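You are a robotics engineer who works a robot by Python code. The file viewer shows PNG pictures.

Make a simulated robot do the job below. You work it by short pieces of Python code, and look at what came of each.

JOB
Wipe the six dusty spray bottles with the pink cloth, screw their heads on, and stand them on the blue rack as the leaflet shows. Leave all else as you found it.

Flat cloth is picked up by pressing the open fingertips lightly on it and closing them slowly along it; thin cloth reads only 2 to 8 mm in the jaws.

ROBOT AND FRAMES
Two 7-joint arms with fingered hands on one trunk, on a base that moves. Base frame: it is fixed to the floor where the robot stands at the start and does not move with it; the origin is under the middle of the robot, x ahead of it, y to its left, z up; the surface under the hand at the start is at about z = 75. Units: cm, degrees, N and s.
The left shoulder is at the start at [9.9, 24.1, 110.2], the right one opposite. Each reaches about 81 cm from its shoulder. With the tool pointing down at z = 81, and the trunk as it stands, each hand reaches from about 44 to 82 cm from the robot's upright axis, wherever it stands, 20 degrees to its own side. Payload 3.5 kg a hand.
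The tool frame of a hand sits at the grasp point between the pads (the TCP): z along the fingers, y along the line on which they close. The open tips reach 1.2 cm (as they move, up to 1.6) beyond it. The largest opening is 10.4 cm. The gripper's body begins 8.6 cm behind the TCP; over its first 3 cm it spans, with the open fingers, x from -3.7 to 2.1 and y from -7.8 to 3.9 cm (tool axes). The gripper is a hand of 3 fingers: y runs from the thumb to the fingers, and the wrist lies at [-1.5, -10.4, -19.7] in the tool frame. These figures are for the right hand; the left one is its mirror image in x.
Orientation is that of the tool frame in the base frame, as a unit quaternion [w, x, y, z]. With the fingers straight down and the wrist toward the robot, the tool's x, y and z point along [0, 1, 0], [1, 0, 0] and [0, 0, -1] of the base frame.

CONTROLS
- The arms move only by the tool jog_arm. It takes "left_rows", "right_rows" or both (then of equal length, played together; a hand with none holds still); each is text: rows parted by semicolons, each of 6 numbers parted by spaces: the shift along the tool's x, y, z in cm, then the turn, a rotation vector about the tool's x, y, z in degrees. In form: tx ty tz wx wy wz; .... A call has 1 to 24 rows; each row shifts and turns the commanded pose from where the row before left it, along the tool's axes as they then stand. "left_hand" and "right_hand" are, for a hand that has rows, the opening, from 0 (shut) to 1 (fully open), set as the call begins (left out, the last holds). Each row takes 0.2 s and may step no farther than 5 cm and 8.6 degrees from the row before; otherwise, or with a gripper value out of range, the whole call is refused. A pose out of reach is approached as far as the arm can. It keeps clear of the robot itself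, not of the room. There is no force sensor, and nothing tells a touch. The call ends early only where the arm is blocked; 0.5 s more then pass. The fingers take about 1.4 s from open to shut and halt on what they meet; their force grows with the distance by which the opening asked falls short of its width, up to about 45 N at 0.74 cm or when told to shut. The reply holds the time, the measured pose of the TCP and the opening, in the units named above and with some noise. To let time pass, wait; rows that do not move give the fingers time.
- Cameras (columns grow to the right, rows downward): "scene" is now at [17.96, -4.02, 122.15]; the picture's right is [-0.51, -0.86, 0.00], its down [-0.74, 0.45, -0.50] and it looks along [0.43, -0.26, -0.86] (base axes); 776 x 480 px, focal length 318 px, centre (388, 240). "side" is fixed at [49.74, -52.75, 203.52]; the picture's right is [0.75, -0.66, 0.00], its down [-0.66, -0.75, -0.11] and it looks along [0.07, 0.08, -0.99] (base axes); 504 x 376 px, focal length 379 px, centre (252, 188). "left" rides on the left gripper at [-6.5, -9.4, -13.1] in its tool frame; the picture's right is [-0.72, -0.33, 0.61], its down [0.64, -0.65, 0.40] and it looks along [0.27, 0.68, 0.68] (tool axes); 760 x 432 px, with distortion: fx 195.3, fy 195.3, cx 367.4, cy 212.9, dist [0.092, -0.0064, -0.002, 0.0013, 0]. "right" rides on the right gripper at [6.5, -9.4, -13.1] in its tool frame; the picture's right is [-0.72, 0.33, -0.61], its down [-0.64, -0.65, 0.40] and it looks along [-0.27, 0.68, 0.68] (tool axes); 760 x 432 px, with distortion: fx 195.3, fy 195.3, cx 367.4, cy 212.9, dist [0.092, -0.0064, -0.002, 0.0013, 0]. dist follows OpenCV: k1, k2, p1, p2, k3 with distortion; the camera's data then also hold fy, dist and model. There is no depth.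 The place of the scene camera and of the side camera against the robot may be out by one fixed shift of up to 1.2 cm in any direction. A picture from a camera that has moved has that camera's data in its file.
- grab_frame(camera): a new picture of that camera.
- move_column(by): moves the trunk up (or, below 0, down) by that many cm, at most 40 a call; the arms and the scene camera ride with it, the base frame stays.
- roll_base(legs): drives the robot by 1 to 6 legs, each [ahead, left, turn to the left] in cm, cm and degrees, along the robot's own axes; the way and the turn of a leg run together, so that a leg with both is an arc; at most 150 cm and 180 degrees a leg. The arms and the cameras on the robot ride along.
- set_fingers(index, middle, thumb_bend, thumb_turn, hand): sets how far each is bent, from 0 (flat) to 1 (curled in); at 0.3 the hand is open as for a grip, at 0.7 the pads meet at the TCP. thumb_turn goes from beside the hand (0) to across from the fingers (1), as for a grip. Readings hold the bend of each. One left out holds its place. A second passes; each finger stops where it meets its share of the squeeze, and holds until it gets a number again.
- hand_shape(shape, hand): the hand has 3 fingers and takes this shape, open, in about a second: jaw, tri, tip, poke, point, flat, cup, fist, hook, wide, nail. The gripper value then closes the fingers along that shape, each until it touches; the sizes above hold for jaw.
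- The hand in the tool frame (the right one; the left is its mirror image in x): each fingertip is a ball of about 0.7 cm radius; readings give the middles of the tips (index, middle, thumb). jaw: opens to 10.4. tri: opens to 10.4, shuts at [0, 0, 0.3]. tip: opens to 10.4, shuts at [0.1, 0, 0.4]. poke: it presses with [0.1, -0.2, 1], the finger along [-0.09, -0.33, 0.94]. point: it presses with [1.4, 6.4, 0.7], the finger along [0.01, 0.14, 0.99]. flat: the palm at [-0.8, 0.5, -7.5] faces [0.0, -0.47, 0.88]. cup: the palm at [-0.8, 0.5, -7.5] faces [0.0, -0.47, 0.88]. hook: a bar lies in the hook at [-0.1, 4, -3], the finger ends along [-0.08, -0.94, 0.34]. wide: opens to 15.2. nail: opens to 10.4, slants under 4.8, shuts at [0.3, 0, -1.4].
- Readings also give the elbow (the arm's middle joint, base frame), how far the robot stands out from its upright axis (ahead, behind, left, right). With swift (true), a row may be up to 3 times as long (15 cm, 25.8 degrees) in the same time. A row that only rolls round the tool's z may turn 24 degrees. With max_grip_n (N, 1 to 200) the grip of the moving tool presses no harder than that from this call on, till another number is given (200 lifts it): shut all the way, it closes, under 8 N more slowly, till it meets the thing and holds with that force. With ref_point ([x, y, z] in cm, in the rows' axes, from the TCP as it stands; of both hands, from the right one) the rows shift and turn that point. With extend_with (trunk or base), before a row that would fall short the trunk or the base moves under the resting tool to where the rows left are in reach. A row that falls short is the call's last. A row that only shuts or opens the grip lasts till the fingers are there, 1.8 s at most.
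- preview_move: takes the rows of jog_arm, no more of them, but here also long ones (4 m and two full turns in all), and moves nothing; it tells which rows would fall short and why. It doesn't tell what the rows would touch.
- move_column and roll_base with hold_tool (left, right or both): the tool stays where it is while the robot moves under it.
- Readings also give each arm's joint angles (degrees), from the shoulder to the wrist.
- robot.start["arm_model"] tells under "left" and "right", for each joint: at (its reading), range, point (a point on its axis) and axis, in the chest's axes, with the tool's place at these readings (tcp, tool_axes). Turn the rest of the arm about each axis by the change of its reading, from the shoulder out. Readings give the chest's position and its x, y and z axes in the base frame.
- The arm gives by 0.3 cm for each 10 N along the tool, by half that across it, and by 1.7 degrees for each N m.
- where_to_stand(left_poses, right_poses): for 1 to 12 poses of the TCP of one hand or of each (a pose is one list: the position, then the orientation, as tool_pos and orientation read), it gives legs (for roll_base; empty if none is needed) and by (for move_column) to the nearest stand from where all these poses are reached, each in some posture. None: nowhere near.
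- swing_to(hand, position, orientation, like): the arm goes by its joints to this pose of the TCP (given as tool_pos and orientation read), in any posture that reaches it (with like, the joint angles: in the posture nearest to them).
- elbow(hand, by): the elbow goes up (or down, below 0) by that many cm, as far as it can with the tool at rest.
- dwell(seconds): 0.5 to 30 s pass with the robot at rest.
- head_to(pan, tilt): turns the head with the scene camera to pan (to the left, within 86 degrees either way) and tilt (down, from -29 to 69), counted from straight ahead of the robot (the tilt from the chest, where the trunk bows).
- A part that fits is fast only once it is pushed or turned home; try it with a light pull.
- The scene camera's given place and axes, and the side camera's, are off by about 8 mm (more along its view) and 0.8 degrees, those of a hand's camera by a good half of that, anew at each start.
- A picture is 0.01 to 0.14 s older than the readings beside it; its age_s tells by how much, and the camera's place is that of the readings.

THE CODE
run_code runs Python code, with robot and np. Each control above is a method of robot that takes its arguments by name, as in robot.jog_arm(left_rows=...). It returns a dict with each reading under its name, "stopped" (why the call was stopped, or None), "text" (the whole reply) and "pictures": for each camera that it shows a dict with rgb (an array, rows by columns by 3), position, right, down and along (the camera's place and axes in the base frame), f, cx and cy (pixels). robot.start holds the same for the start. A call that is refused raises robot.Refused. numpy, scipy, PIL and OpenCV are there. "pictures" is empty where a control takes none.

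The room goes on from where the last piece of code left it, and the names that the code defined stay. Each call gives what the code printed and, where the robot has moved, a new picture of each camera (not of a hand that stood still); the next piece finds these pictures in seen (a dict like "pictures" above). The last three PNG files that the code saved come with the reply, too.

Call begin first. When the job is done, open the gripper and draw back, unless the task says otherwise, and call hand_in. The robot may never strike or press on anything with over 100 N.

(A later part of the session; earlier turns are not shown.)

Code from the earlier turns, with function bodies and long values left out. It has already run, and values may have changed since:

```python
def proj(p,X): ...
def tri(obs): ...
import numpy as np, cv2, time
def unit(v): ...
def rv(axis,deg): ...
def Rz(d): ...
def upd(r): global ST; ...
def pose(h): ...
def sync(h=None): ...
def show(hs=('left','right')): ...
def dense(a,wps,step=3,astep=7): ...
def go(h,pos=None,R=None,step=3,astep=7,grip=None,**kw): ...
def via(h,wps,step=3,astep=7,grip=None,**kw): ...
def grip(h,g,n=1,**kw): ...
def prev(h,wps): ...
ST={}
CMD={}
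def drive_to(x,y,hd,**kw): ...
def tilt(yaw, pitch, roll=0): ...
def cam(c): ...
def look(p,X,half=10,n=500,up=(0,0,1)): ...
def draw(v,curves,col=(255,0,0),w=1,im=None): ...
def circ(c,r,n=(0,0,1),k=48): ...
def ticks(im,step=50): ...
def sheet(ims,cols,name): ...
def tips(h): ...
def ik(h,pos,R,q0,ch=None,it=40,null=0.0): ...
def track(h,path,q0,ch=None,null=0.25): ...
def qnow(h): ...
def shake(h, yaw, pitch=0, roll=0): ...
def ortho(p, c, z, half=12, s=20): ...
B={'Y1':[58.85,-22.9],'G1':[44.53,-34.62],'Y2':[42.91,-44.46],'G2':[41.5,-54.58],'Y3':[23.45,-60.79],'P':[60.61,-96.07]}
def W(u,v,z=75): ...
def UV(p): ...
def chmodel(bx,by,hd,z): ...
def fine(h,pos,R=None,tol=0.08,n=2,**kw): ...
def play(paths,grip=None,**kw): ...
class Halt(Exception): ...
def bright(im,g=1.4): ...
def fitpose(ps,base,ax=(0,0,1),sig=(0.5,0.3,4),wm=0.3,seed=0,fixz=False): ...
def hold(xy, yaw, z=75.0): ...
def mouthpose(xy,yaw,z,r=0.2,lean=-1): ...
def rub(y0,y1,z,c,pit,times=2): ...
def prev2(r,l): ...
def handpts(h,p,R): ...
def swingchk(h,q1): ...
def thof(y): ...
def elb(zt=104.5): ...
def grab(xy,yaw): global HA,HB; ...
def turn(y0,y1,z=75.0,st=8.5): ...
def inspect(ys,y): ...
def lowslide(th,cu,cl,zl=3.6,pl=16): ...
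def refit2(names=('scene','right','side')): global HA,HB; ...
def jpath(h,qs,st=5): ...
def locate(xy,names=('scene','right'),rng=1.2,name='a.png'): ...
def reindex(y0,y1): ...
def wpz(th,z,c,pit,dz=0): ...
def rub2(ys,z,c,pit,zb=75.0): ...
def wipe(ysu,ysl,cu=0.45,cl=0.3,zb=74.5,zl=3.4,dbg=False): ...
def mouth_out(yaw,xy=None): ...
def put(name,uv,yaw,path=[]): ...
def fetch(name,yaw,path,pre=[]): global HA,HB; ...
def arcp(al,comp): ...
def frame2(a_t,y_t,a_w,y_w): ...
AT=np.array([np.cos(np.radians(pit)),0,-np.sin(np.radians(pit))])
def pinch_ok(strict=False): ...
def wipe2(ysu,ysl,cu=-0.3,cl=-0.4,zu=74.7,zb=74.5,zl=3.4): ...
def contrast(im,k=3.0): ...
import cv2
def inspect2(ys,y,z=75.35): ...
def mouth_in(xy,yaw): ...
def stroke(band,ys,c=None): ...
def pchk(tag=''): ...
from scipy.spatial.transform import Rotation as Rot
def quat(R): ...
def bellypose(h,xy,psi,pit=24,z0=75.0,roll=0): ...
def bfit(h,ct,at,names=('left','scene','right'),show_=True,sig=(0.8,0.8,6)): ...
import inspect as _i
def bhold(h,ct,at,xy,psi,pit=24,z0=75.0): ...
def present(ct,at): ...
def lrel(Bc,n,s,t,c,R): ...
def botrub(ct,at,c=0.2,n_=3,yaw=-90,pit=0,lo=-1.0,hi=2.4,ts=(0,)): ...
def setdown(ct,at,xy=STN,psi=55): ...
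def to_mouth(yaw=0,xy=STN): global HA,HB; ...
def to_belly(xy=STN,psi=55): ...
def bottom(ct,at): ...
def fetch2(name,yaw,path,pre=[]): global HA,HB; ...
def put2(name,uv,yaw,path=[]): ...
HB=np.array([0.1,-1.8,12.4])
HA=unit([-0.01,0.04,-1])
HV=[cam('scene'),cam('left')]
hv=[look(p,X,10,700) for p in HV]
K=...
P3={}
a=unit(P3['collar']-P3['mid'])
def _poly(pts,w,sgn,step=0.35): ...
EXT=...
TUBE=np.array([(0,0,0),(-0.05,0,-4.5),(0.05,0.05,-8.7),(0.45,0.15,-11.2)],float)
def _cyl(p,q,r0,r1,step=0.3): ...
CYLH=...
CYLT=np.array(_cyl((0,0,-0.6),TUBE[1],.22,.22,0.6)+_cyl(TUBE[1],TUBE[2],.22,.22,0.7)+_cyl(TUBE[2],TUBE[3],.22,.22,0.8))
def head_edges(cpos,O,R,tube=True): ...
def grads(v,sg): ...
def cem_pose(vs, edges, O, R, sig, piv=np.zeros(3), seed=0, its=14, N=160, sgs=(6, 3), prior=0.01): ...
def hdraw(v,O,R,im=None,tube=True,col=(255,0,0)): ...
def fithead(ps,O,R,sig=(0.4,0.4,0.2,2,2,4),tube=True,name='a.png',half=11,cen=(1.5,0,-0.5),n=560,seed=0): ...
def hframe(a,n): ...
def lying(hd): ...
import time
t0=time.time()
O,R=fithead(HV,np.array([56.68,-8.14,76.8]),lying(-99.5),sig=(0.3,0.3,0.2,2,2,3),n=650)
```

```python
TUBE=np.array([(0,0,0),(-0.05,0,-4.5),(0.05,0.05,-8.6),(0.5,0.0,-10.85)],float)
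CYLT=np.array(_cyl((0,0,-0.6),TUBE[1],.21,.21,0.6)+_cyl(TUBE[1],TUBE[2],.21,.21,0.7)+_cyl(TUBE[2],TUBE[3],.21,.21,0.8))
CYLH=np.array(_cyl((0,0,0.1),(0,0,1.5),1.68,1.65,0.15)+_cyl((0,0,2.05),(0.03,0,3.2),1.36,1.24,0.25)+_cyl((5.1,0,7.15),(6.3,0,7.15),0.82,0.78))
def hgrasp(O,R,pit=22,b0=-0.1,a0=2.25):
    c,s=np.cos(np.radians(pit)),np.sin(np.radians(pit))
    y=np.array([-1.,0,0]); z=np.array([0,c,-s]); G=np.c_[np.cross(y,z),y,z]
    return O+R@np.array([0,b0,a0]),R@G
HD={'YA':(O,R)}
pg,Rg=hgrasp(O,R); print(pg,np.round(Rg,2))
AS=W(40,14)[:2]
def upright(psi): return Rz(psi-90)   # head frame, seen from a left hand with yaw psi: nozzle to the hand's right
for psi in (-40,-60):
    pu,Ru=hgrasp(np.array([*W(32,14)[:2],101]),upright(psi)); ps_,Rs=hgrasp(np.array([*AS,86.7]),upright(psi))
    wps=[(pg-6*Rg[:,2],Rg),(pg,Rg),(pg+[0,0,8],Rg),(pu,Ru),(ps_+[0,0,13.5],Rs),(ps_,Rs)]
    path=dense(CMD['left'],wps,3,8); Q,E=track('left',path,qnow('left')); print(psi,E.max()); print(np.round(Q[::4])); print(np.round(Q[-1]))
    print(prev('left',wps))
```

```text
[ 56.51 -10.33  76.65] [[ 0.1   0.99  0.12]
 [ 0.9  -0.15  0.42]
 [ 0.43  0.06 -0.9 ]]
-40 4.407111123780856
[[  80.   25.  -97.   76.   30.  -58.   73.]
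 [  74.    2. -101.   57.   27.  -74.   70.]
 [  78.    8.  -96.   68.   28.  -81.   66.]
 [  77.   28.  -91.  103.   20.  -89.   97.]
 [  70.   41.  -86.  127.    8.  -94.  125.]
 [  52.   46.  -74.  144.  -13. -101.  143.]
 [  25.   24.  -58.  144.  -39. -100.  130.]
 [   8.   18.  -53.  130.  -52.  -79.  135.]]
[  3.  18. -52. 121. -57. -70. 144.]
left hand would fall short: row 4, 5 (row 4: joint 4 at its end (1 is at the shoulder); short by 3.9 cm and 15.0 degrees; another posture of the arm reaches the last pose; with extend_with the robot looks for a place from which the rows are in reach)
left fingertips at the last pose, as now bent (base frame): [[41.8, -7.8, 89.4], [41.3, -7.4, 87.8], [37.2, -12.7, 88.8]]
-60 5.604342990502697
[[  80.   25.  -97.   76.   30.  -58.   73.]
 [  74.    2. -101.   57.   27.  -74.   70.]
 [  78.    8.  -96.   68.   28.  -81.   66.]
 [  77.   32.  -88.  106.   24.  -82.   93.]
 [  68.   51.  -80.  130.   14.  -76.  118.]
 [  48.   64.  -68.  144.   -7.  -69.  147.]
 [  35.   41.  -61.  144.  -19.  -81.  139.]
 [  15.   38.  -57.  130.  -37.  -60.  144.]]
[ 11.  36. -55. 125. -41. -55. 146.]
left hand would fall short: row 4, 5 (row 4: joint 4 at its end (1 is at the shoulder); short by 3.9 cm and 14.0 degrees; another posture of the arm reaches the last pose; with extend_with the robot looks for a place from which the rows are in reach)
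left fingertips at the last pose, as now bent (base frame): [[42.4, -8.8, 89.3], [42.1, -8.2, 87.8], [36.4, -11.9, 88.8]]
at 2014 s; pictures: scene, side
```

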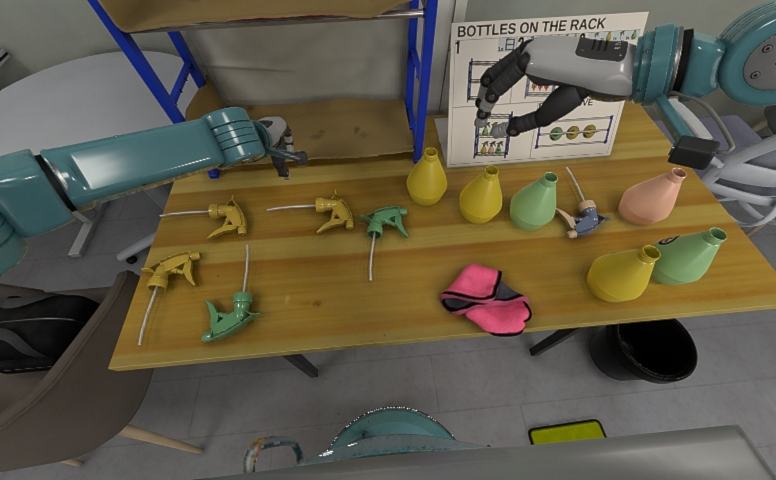

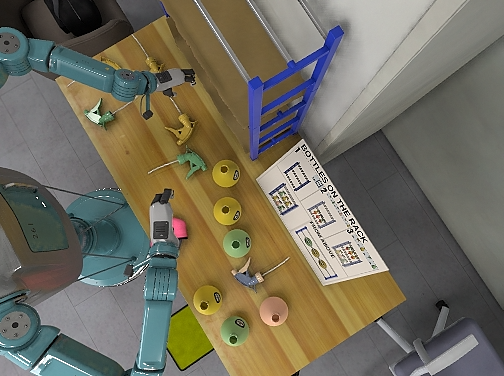

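```python
RNG=np.array(ST['arm_model']['left']['range'])
def margin(Q): return np.minimum(Q-RNG[:,0],RNG[:,1]-Q).min(0)
def baseat(u,v,hd=-9,z=120.5): b=W(u,v); return chmodel(b[0],b[1],hd,z)
AS=W(42,15)[:2]
for (u,v,z) in [(48,-38,120.5),(52,-38,120.5),(52,-42,120.5),(46,-42,120.5),(48,-36,128),(56,-36,120.5)]:
    ch=baseat(u,v,z=z); print('base',u,v,z)
    P=[hgrasp(np.array([*AS,zz]),upright(ps)) for zz,ps in [(101,-50),(86.7,-50),(86.7,-115)]]
    q0=ik('left',*P[0],np.array([30,45,-60,125,-20,-60,135.]),ch=ch)[0]
    Q,E=track('left',dense(P[0],P[1:],3,8),q0,ch=ch); print(' side',np.round(E.max(),2),np.round(margin(Q)),np.round(Q[0]),np.round(Q[-1]))
    P=[(np.array([*AS,92.]),tilt(y,0)) for y in (10,-50,-110,-175)]
    q0=ik('left',*P[0],np.array([65,25,-75,110,25,-85,70.]),ch=ch)[0]
    Q,E=track('left',dense(P[0],P[1:],3,8),q0,ch=ch); print(' top ',np.round(E,1)[-8:],np.round(margin(Q)),np.round(Q[0]),np.round(Q[-1]))
    p,R_=bellypose('right',AS,75); q,e=ik('right',p,R_,np.array([10,25,-35,95,35,-15,60.]),ch=ch)[:2]; print(' belly',np.round(e,2),np.round(q))
```

```text
base 48 -38 120.5
 side 0.0 [ 87.  45.  44.  18. 125.  35.  29.] [ 36.  25. -55. 126. -23. -80. 135.] [  74.   40. -103.   78.   13.   25.  130.]
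 top  [0.  0.  0.  0.  0.  0.2 1.  1.5] [80. 11. 52.  6. 49.  3. 30.] [ 70.  20. -73. 102.  29. -97.  81.] [  90.  -12.  -95.    8.  115. -112. -142.]
 belly 0.01 [ 30.  11. -49.  73.  41. -10.  57.]
base 52 -38 120.5
 side 0.0 [ 85.  50.  45.  15. 128.  38.  29.] [ 35.  33. -52. 129. -19. -77. 137.] [  74.   44. -102.   77.    9.   30.  133.]
 top  [0.  0.  0.  0.  0.  0.  0.  0.5] [80. 13. 48.  3. 47.  2. 24.] [ 69.  27. -72. 106.  30. -95.  79.] [  90.  -10.  -99.    5.  116. -113. -148.]
 belly 0.0 [ 29.   4. -47.  68.  36. -11.  56.]
base 52 -42 120.5
 side 0.0 [ 90.  48.  42.  23. 132.  43.  30.] [ 39.  31. -51. 121. -15. -72. 136.] [  76.   37. -105.   63.   12.   37.  135.]
 top  [0.  0.  1.  1.9 2.7 3.3 3.8 4.2] [80. 23. 62. 19. 54.  4. 35.] [ 71.  24. -70.  96.  30. -90.  74.] [  90.    0.  -85.   25.  106. -111. -137.]
 belly 0.01 [ 41.   4. -58.  55.  49.  -3.  57.]
base 46 -42 120.5
 side 0.0 [ 93.  40.  40.  28. 127.  38.  29.] [ 41.  20. -55. 116. -21. -77. 135.] [  77.   31. -107.   65.   16.   30.  132.]
 top  [0.  0.9 2.  2.9 3.7 4.4 5.  5.5] [80. 18. 65. 22. 55.  6. 40.] [ 72.  13. -72.  89.  28. -92.  77.] [  90.   -5.  -82.   25.  105. -109. -132.]
 belly 0.01 [ 43.  15. -65.  63.  57.  -1.  58.]
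base 48 -36 128
 side 0.0 [ 77.  38.  63.  28. 112.  46.  20.] [ 25.  25. -57. 116. -33. -69. 143.] [ 53.  32. -84.  61.  -9.  33. 136.]
 top  [0.  0.  0.  0.1 1.  1.7 2.3 2.8] [91.  9. 56.  3. 53.  9. 25.] [ 60.  19. -77.  95.  21. -89.  83.] [  79.  -14.  -91.    5.  107. -106. -147.]
 belly 0.01 [ 38.   8. -76.  47.  50.  15.  68.]
base 56 -36 120.5
 side 0.0 [ 78.  57.  50.   9. 129.  41.  28.] [ 30.  42. -49. 135. -17. -74. 140.] [ 69.  51. -97.  80.   2.  33. 136.]
 top  [0. 0. 0. 0. 0. 0. 0. 0.] [77. 34. 46. 28. 42. 11. 38.] [ 67.  35. -71. 114.  31. -95.  79.] [  93.   11. -101.   43.  122. -104. -134.]
 belly 0.0 [ 25.  -4. -42.  67.  27. -12.  55.]
at 2014 s; pictures: none, as the robot has not moved
```

```python
sync()
via('left',[(pg-6*Rg[:,2],Rg)],grip=0.44,step=3)
O,R=fithead([cam('left'),cam('scene')],*HD['YA'],sig=(0.25,0.25,0.1,1.5,1.5,2),name='b.png')
pg,Rg=hgrasp(O,R)
fine('left',pg-2.2*Rg[:,2],Rg,step=1.5,tol=0.1); fine('left',pg,Rg,step=0.8,tol=0.12,n=1)
T=(tips('left')-O)@R; print('tips in head frame (n,b,a)',T)
vs=[look(cam(c),O+R@[1,0,2],7,600) for c in ('left','scene')]
sheet([hdraw(v,O,R,bright(v['rgb'],1.3)) for v in vs],2,'a.png'); show(('left',))
```

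```text
head [56.65 -7.85 76.95] a [-0.12 -0.99 -0.08] n [-0.99  0.13 -0.07] score 0.608
tips in head frame (n,b,a) [[-3.13  0.41  2.9 ]
 [-3.16 -0.24  1.33]
 [ 2.82  0.14  2.37]]
left pos [ 56.48 -10.34  76.95] err [-0.04 -0.06 -0.02] aerr 0.5 z [ 0.12  0.43 -0.89] y [ 0.99 -0.13  0.07] gap 4.61 q [  74.    1. -106.   54.   28.  -71.   73.] elb [ 32.   6. 108.]
 t 2019.2 base [-5.39, -10.98, -9.5] chest [-0.94, -11.24, 120.5] stopped None
at 2019 s; pictures: scene, left, side, b.png, a.png
```

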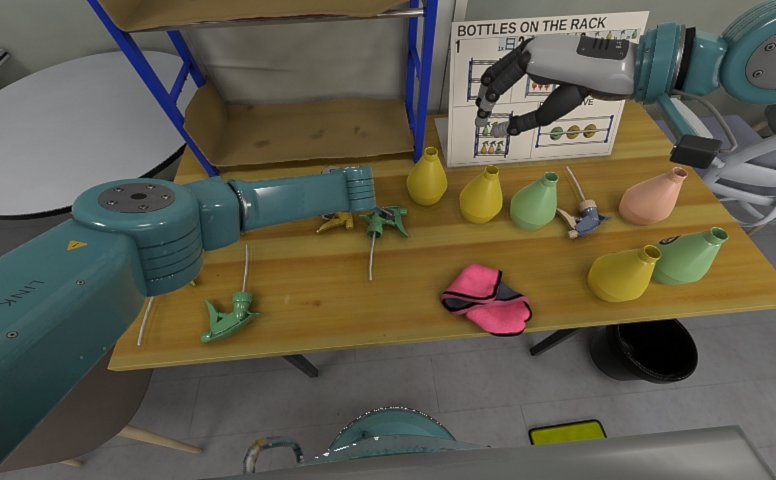

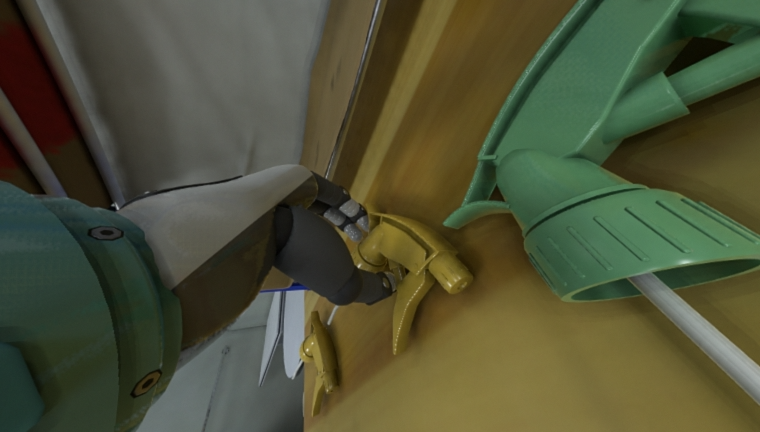

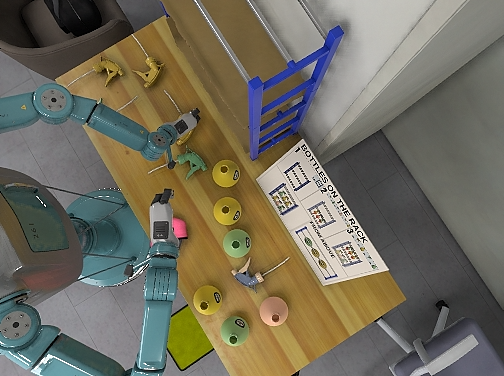

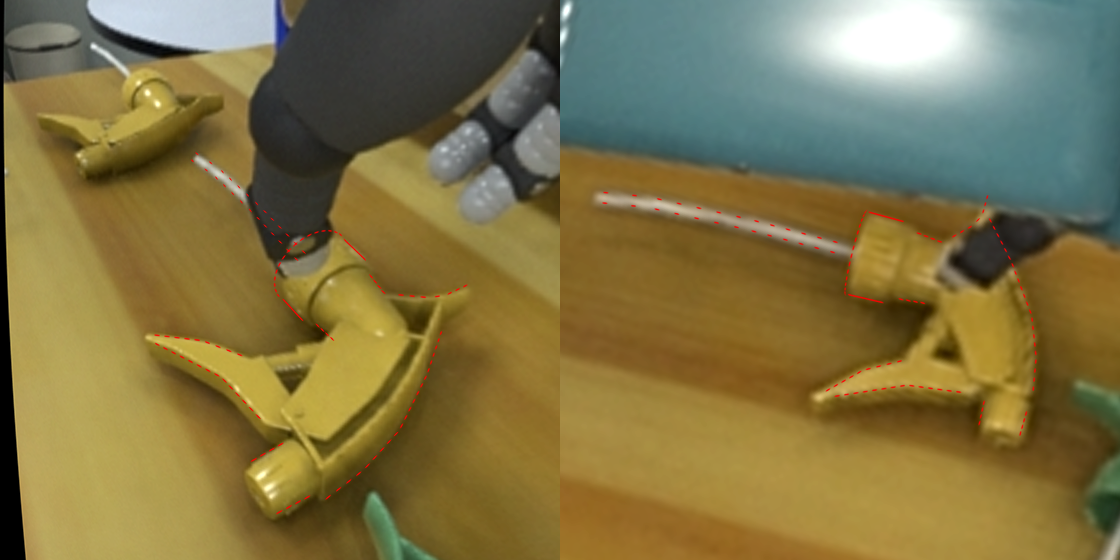

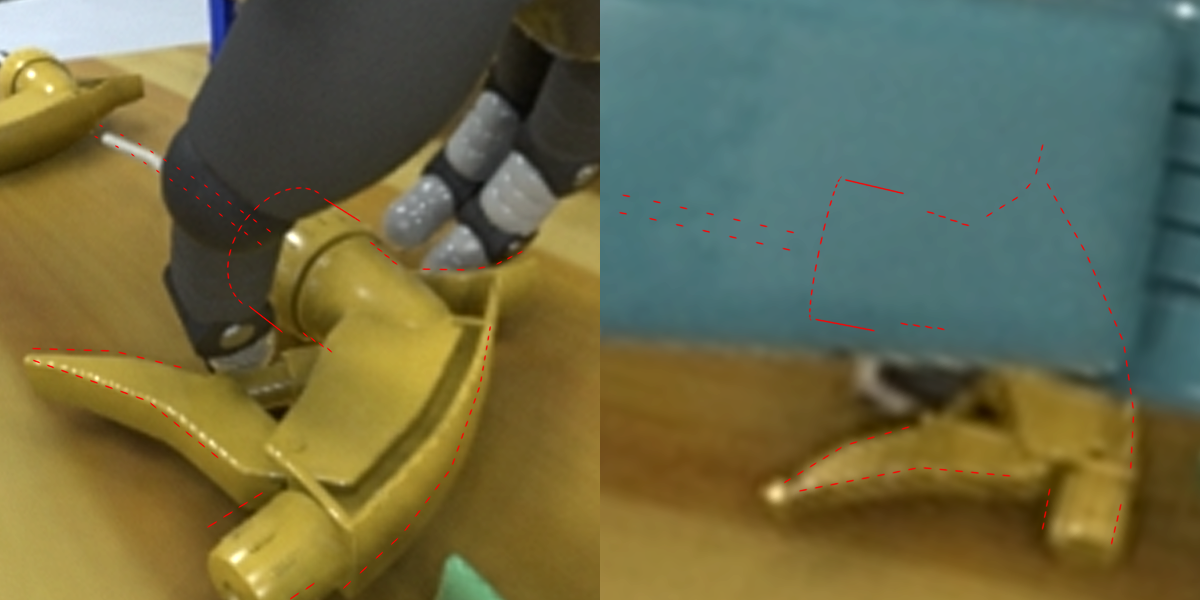

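```python
O=O-[0,0,0.25]
go('left',CMD['left'][0]+R@[0,0.25,-0.25])
grip('left',0.0,max_grip_n=15); print(ST['left_finger_gap'],(tips('left')-O)@R)
p,Rt=pose('left'); HO=Rt.T@(O-p); HR=Rt.T@R
via('left',[(CMD['left'][0]+[0,0,1.5],Rg),(CMD['left'][0]+[-1,1,6],Rg)],step=1.0); print(ST['left_finger_gap'],ST['left_fingertips'])
def hnow(): p,Rt=pose('left'); return p+Rt@HO,Rt@HR
def hrefit(names=('left','scene'),sig=(0.25,0.25,0.25,3,3,3),name='a.png',**kw):
    global HO,HR
    O,R=fithead([cam(c) for c in names],*hnow(),sig=sig,name=name,**kw); p,Rt=pose('left'); d=Rt.T@(O-p)-HO; dr=np.degrees(Rot.from_matrix(Rt.T@R@HR.T).as_rotvec())
    HO=Rt.T@(O-p); HR=Rt.T@R; print('in hand',HO,'change',d,np.round(dr,1)); return O,R
hrefit(('left','scene','right'))
```

```text
2.89 [[-1.73  0.29  2.51]
 [-2.23 -0.41  1.08]
 [ 2.44 -0.06  2.05]]
2.51 [[-0.74, 1.47, 0.39], [1.12, 1.99, 0.26], [0.0, -2.17, 0.33]]
head [55.3  -6.43 82.69] a [-0.08 -1.   -0.05] n [-1.    0.08 -0.  ] score 0.382
in hand [ 2.1  -0.55  1.15] change [ 0.22 -0.48  0.06] [ 4.6 -1.9 -0.6]
at 2023 s; pictures: scene, left, side, a.png
```

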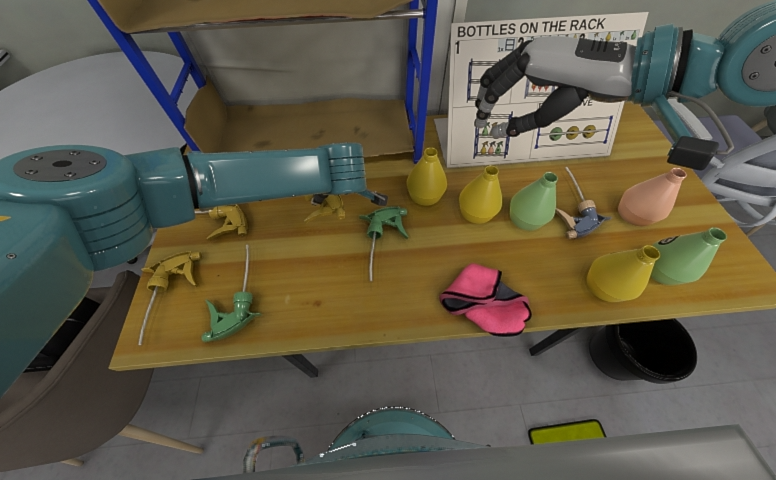

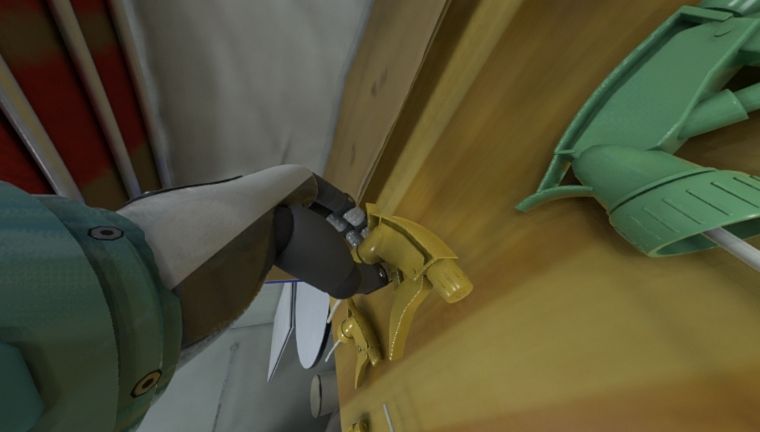

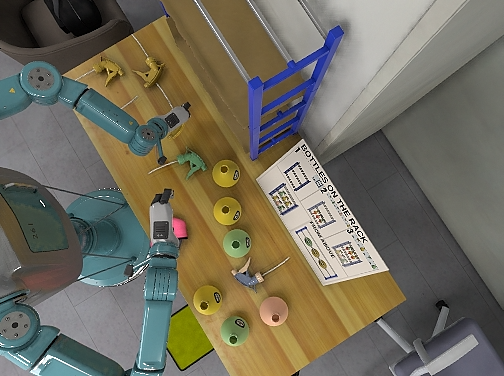

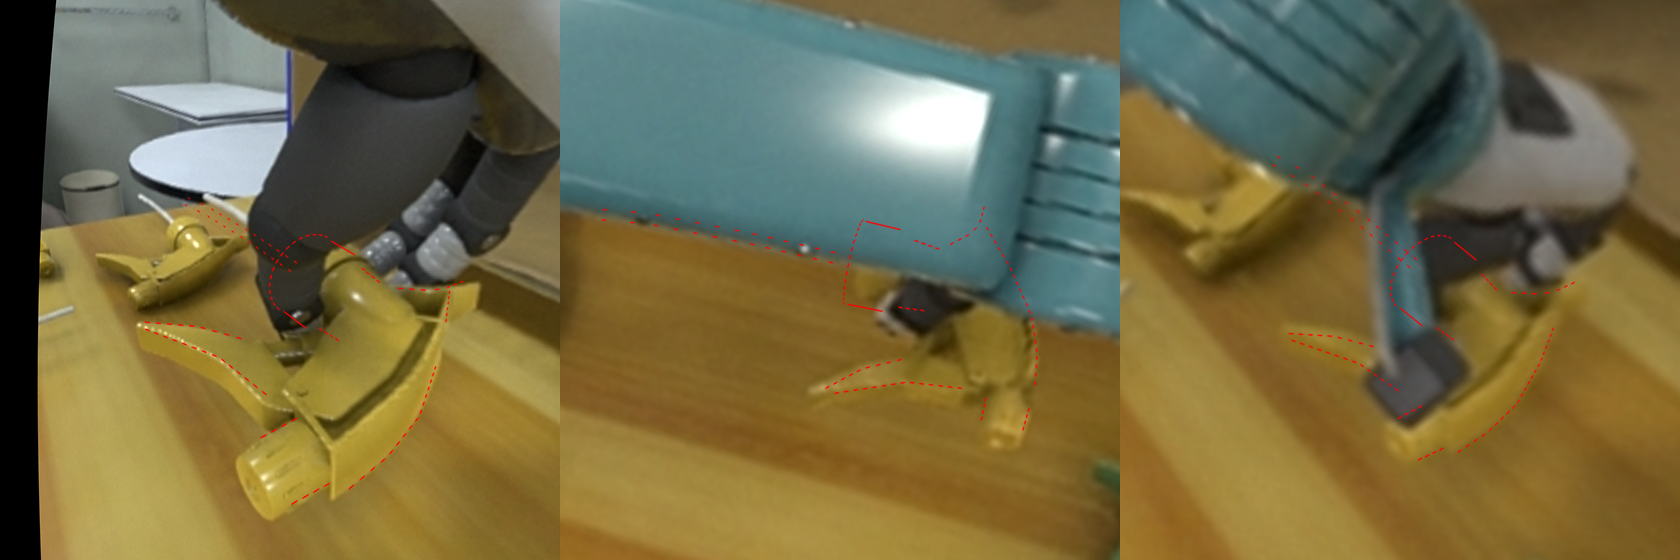

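```python
HO=np.array([1.9,-0.25,1.1])
via('left',[(W(28,24,90),Rz(-25)@Rg)],step=3)
def bring(name,yaw,path,dst,ydst,pre=[]):
    global HB,HA
    sync('right')
    via('right',pre+[mouthpose(B[name],yaw,93),mouthpose(B[name],yaw,91)],step=3.5,astep=8.3,grip=0.085)
    xy=locate(B[name],name='b.png',rng=1.5)
    if np.linalg.norm(xy-np.array(B[name]))>1.2: raise Halt('moved')
    mouth_in(xy,yaw); HB=np.array([0.2,-2.0,12.45]); HA=unit([-0.01,0.05,-1]); sync('right')
    z0=path[0][3] if path else 76
    via('right',[hold(xy,yaw,75.9),hold(xy,yaw,z0)]+[hold(W(u,v),y,z) for u,v,y,z in path]+[hold(dst,ydst,path[-1][3]),hold(dst,ydst,75.5)],step=2.8,astep=8)
    sync('right'); go('right',*hold(dst,ydst,74.95)); mouth_out(ydst); go('right',CMD['right'][0]+[0,0,3])
    B[name]=list(locate(dst,name='b.png',rng=2.0))
print(prev('right',[mouthpose(B['Y1'],25,93),mouthpose(B['Y1'],25,87),mouthpose(B['Y1'],25,93),mouthpose(AS,45,93),mouthpose(AS,45,87)]))
bring('Y1',25,[(60,25,30,80.3),(50,17,40,80.3)],AS,45); show()
```

```text
every row is in reach
right fingertips at the last pose, as now bent (base frame): [[41.4, -10.0, 86.8], [42.6, -11.2, 86.8], [40.1, -12.2, 86.9]]
located [ 54.92 -33.43] [60.73 33.11] moved [0.   0.03] views [array([-0.13,  0.08]), array([ 0.08, -0.04])]
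in: thumb [ 0.47  0.07 -1.19] gap 0.27 [[0.6, 0.39, 0.34], [-1.08, 0.54, 0.29], [0.02, -0.82, 0.19]]
located [ 40.02 -12.01] [41.89 15.08] moved [0.1 0.1] views [array([-0.07,  0.05]), array([ 0.05, -0.04])]
left pos [50.98  0.44 90.08] err [0.   0.12 0.08] aerr 0.2 z [ 0.3   0.34 -0.89] y [ 0.84 -0.53  0.07] gap 2.34 q [  93.   42. -110.  114.   26.  -70.   62.] elb [ 32.  26. 118.]
right pos [ 40.88 -11.39  93.54] err [-0.05 -0.25  0.31] aerr 0.5 z [-0.01 -0.   -1.  ] y [ 0.71  0.7  -0.01] gap 0.85 q [ 69.  14. -71. 101.  50. -72.  25.] elb [ 23. -44. 107.]
 t 2038.8 base [-5.39, -10.98, -9.5] chest [-0.94, -11.26, 120.53] stopped None
at 2039 s; pictures: scene, right, left, side, b.png
```

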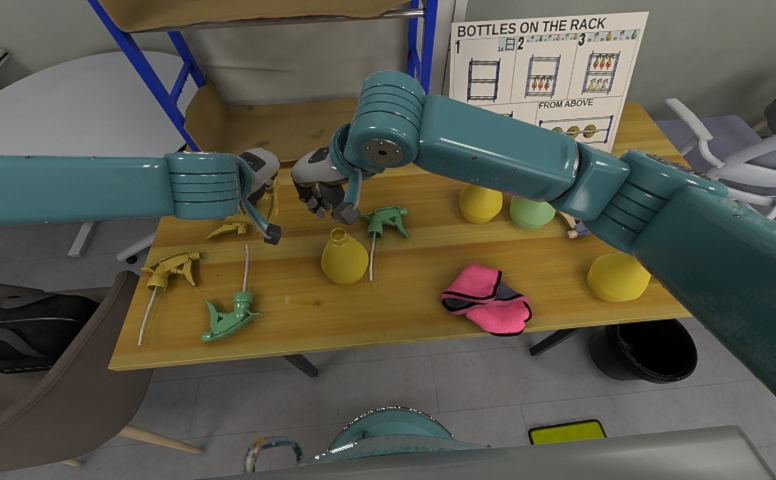

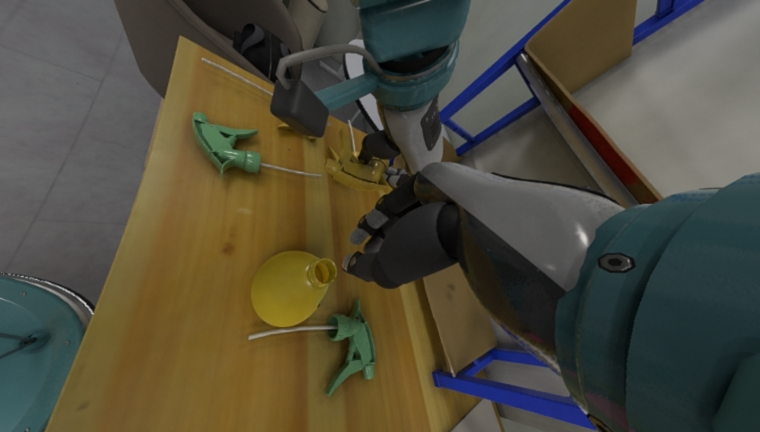

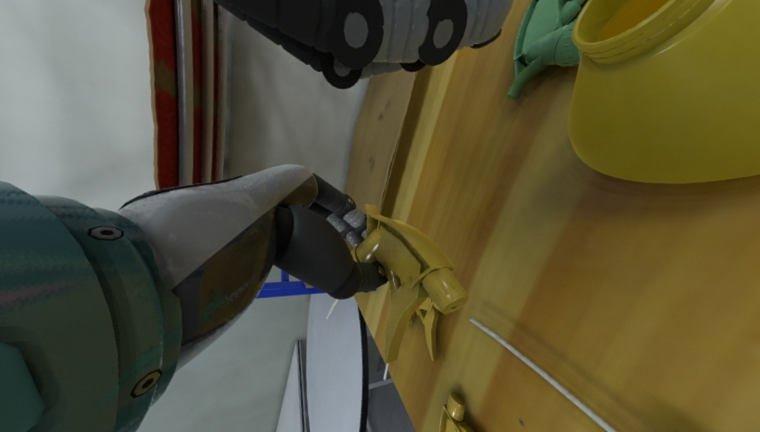

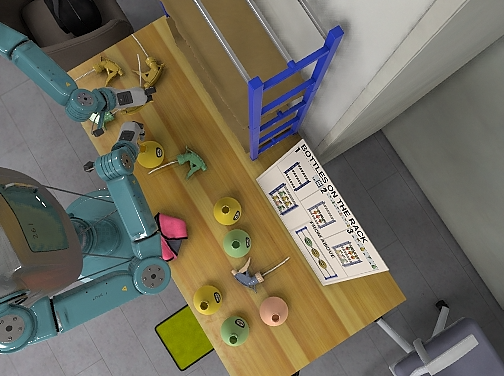

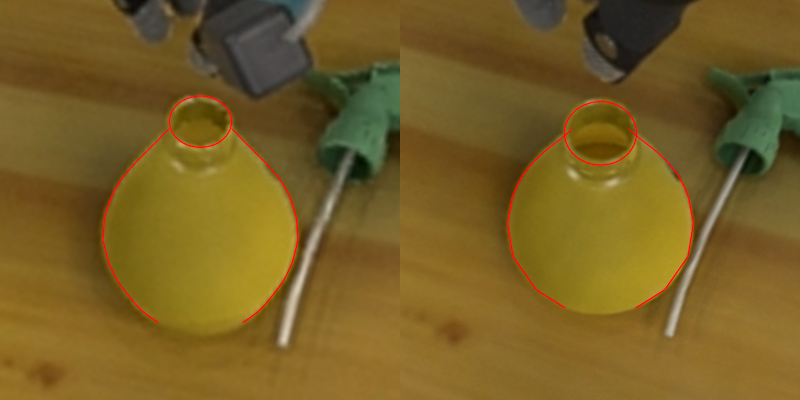

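```python
sync()
play({'left':dense(CMD['left'],[(W(22,30,94),Rz(-35)@Rg)],3),'right':dense(CMD['right'],[(W(50,17,97),tilt(55,20))],3)})
b=W(50,-38); drive_to(b[0],b[1],-9)
def belly2(xy,psi,pit=28,f=12):
    global AT
    AT=np.array([np.cos(np.radians(pit)),0,-np.sin(np.radians(pit))])
    p,R=bellypose('right',xy,psi,pit)
    upd(robot.hand_shape(shape='wide',hand='right'))
    via('right',[(p-9*R[:,2]+[0,0,8],R),(p-5*R[:,2]+[0,0,1],R)],grip=0.8,astep=8.3)
    x=locate(xy,names=('scene','right'),rng=1.5,name='b.png')
    if np.linalg.norm(x-xy[:2])>1.3: raise Halt('moved')
    p,R=bellypose('right',x,psi,pit)
    fine('right',p,R,step=1.7,tol=0.15,n=1)
    grip('right',0.70); grip('right',0.0,max_grip_n=f); print('belly',ST['right_finger_gap'],ST['right_fingertips'])
    return x
x=belly2(np.array(B['Y1']),70); show()
```

```text
base [-13.58, -11.52, -8.5] None
located [ 40.02 -11.89] [41.77 15.06] moved [0.   0.12] views [array([-0.19, -0.16]), array([0.11, 0.11])]
belly 8.78 [[0.58, 4.95, 0.47], [-1.05, 4.79, 0.43], [0.09, -4.99, 0.26]]
left pos [49.24  5.02 93.98] err [-0.03 -0.01  0.03] aerr 0.0 z [ 0.35  0.29 -0.89] y [ 0.75 -0.66  0.07] gap 2.23 q [ 100.   50. -110.  104.   38.  -48.   39.] elb [ 21.  29. 120.]
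right pos [ 40.26 -11.51  79.3 ] err [ 0.05 -0.14  0.13] aerr 0.1 z [ 0.3   0.83 -0.47] y [ 0.94 -0.34 -0.  ] gap 8.78 q [ 23.   1. -37.  74.  19. -18.  63.] elb [ -0. -37.  92.]
 t 2050.3 base [-13.61, -11.53, -8.5] chest [-9.24, -12.12, 120.65] stopped None
at 2050 s; pictures: scene, right, left, side, b.png
```

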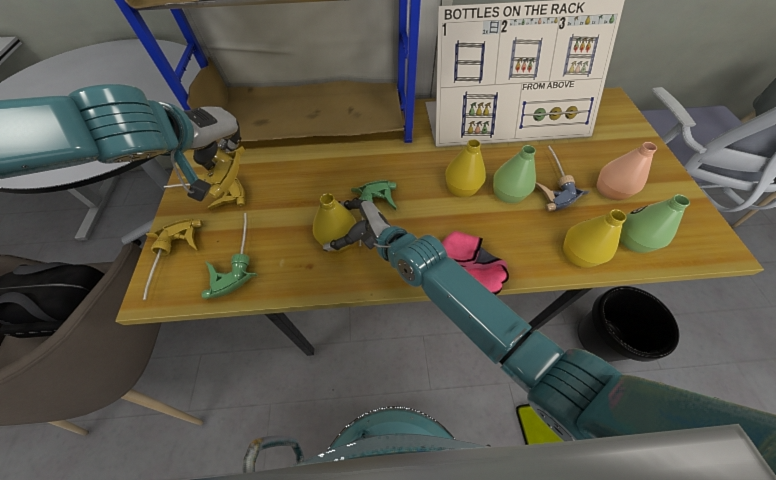

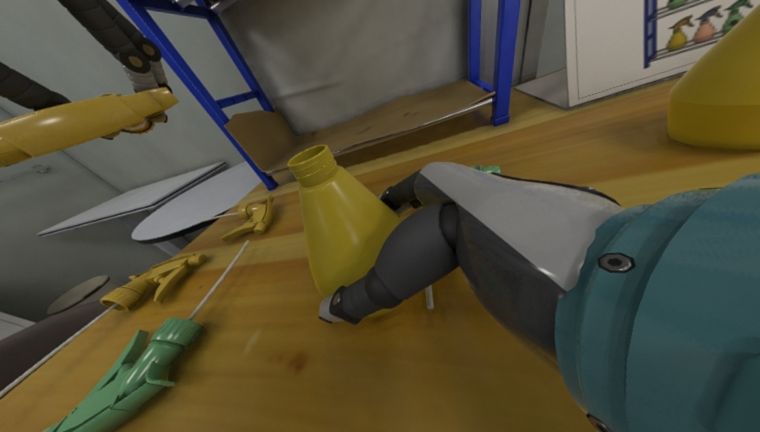

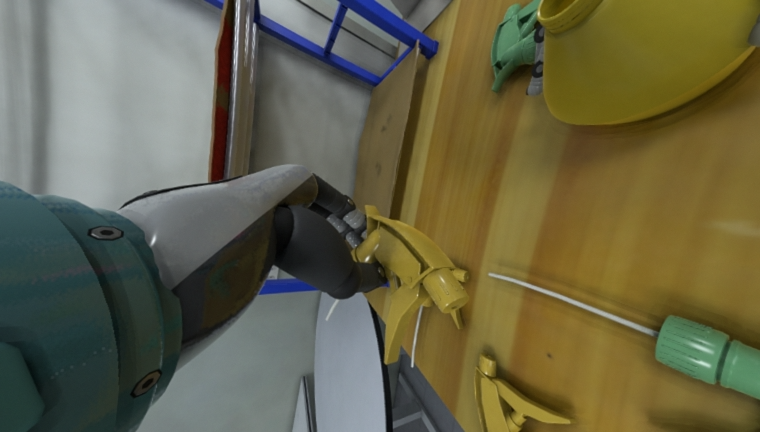

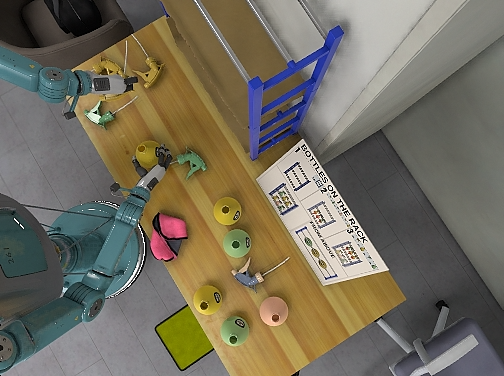

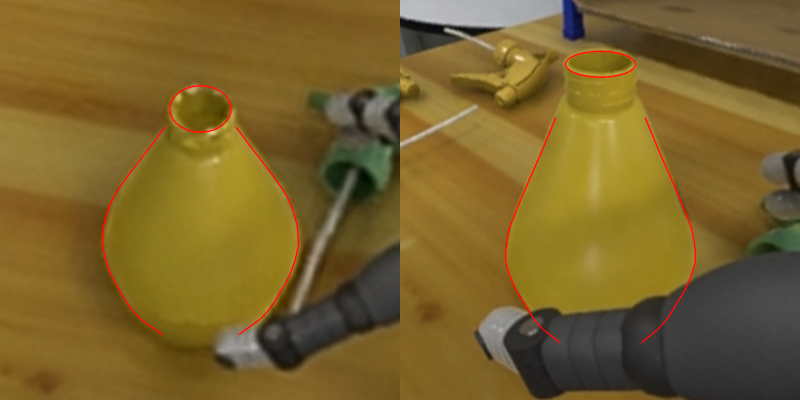

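```python
print(ST['left_fingertips'])
def hpose(O,R):  # left tool pose that puts the held head at O,R
    Rt=R@HR.T; return O-Rt@HO,Rt
PSI=-55
wps=[hpose(np.array([*W(28,22)[:2],100]),Rz(-10)@rv(unit(W(1,0)-W(0,0))*0+np.array([1.,0,0]),0)@upright(PSI)),hpose(np.array([*W(37,16)[:2],99.5]),upright(PSI))]
print(prev('left',wps))
Q,E=track('left',dense(CMD['left'],wps),qnow('left')); print(np.round(Q[::3]),E.max())
via('left',wps,step=3,astep=7.5); show(('left',)); print(ST['left_fingertips'])
O,R=hrefit(('left','scene','right'),sig=(0.3,0.3,0.3,4,4,4),cen=(1.5,0,-2))
```

```text
[[-0.51, 1.34, 0.41], [1.07, 1.87, 0.26], [0.05, -2.05, 0.33]]
every row is in reach
left fingertips at the last pose, as now bent (base frame): [[43.0, -6.7, 102.1], [43.1, -5.7, 100.7], [40.2, -8.6, 101.5]]
[[  98.   52. -107.  104.   38.  -47.   43.]
 [  91.   57.  -98.  105.   39.  -43.   55.]
 [  84.   61.  -89.  107.   35.  -38.   73.]
 [  75.   63.  -80.  109.   27.  -35.   95.]
 [  64.   63.  -70.  112.   16.  -36.  119.]
 [  50.   59.  -56.  114.    5.  -40.  139.]
 [  41.   45.  -52.  127.   -8.  -66.  138.]] 0.0017010183261015504
left pos [ 41.55  -7.06 101.84] err [-0.09 -0.02  0.15] aerr 0.3 z [ 0.6 -0.7 -0.4] y [0.77 0.63 0.05] gap 2.24 q [ 52.  45. -68. 130. -12. -77. 149.] elb [ 16.  28. 105.]
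 t 2054.6 base [-13.61, -11.52, -8.5] chest [-9.26, -12.1, 120.69] stopped None
[[-0.51, 1.34, 0.41], [1.07, 1.87, 0.26], [0.05, -2.05, 0.33]]
head [41.22 -7.16 99.24] a [-0.05 -0.03  1.  ] n [-0.79 -0.61 -0.06] score 0.396
in hand [ 2.42 -0.44  0.91] change [ 0.52 -0.19 -0.19] [-3.7 -0.1  2.1]
at 2055 s; pictures: scene, left, side, a.png
```

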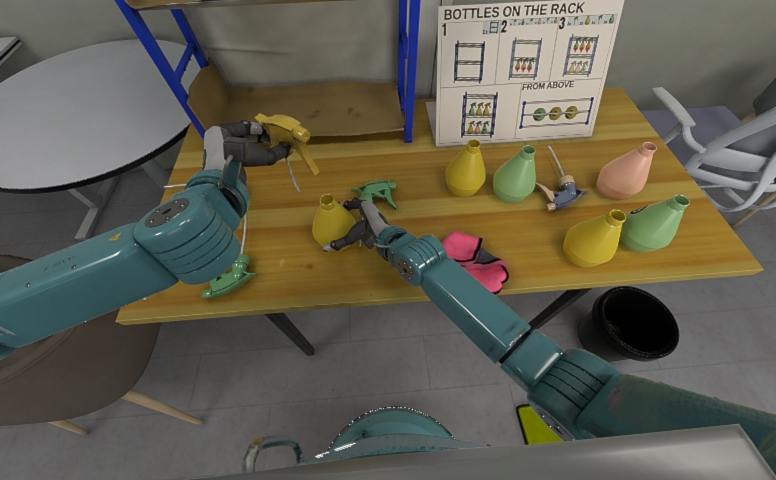

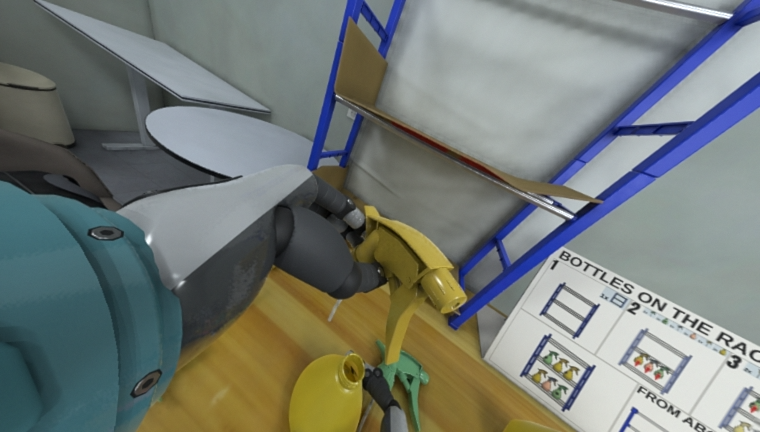

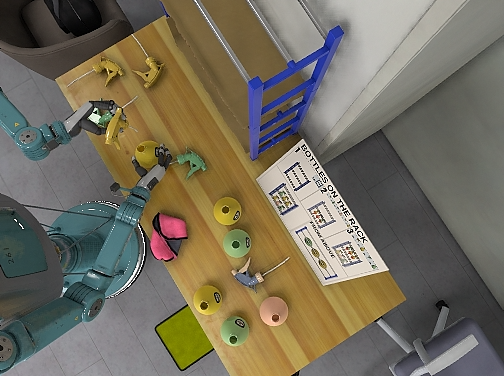

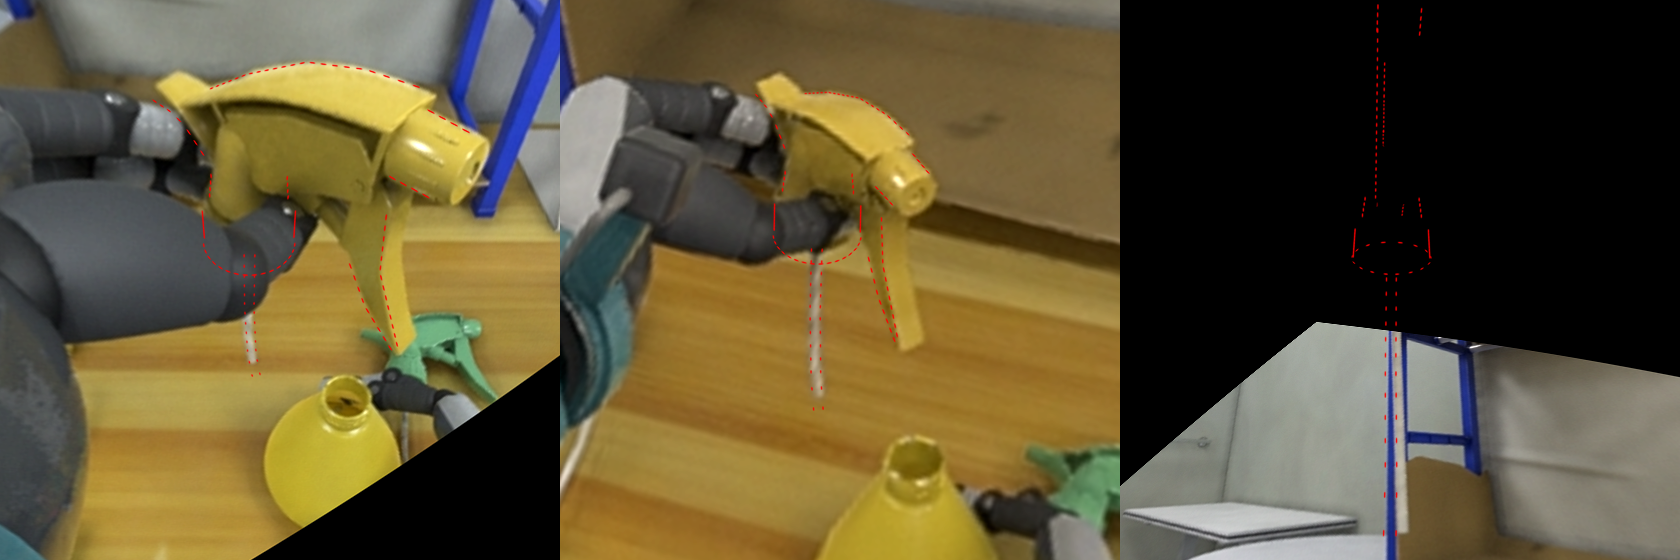

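```python
Opre=O-0  # views were centred on the pose before the fit
ps=[cam(c) for c in ('left','scene','right')]
tp=O+R@TUBE[3]
Mb=np.array([*x,88.3])
vs=[look(p,(tp+Mb)/2,5,500) for p in ps]
sheet([ticks(draw(v,[tp[None],circ(Mb,1.27)],im=bright(v['rgb'],1.3))) for v in vs],3,'a.png')
```

```text
at 2055 s; pictures: a.png
```

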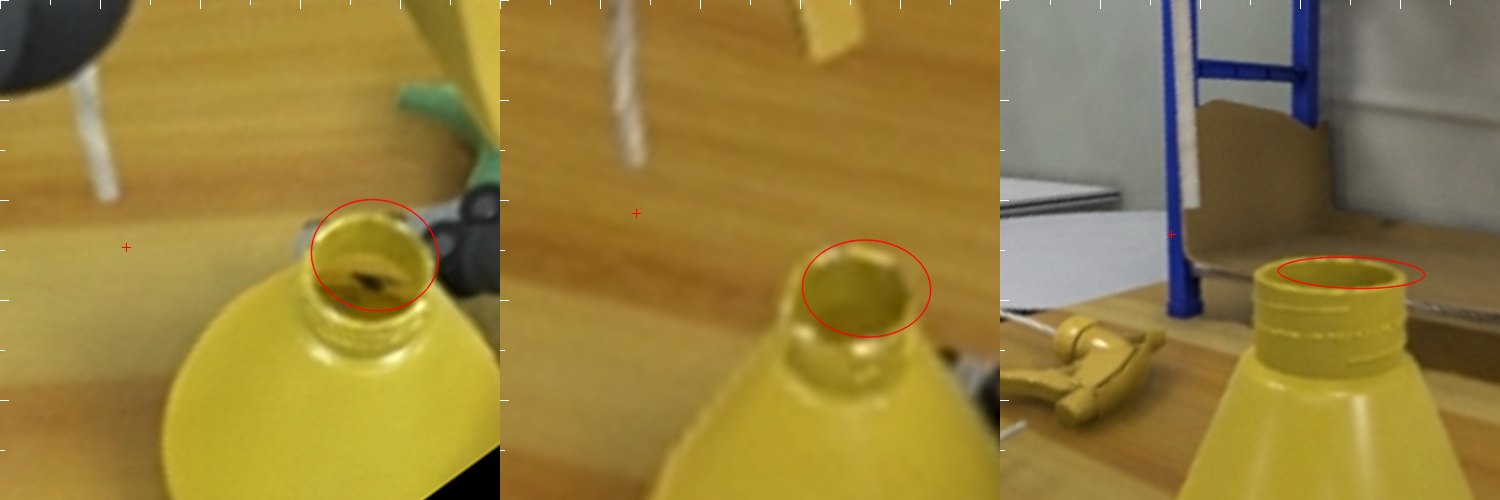

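```python
M,e=tri([(vs[0],370,264),(vs[1],352,292),(vs[2],331,273)]); print('mouth',M,e)
Tp,e=tri([(vs[0],108,198),(vs[1],135,165),(vs[2],191,207)]); print('tip',Tp,e)
p,Rt=pose('left'); TT=Rt.T@(Tp-p); print('tip in tool',TT,'model',HO+HR@TUBE[3])
sync('left'); d=M-Tp
go('left',CMD['left'][0]+[0,0,1.0],step=1)
fine('left',p+[d[0],d[1],d[2]+1.2],step=1.5,tol=0.1)
p,Rt=pose('left'); tp=p+Rt@TT
ps=[cam(c) for c in ('left','scene','right')]
vs=[look(q,M+[0,0,1],4,500) for q in ps]
sheet([ticks(draw(v,[tp[None],circ(M,1.27)],im=bright(v['rgb'],1.3))) for v in vs],3,'a.png'); print(tp-M)
```

```text
mouth [ 39.8  -11.67  88.32] [0.07 0.05 0.05]
tip [42.27 -6.98 88.85] [0.01 0.03 0.04]
tip in tool [11.78  0.    5.54] model [12.37 -0.8   5.27]
[-0.01 -0.06  1.15]
at 2057 s; pictures: scene, left, side, a.png
```

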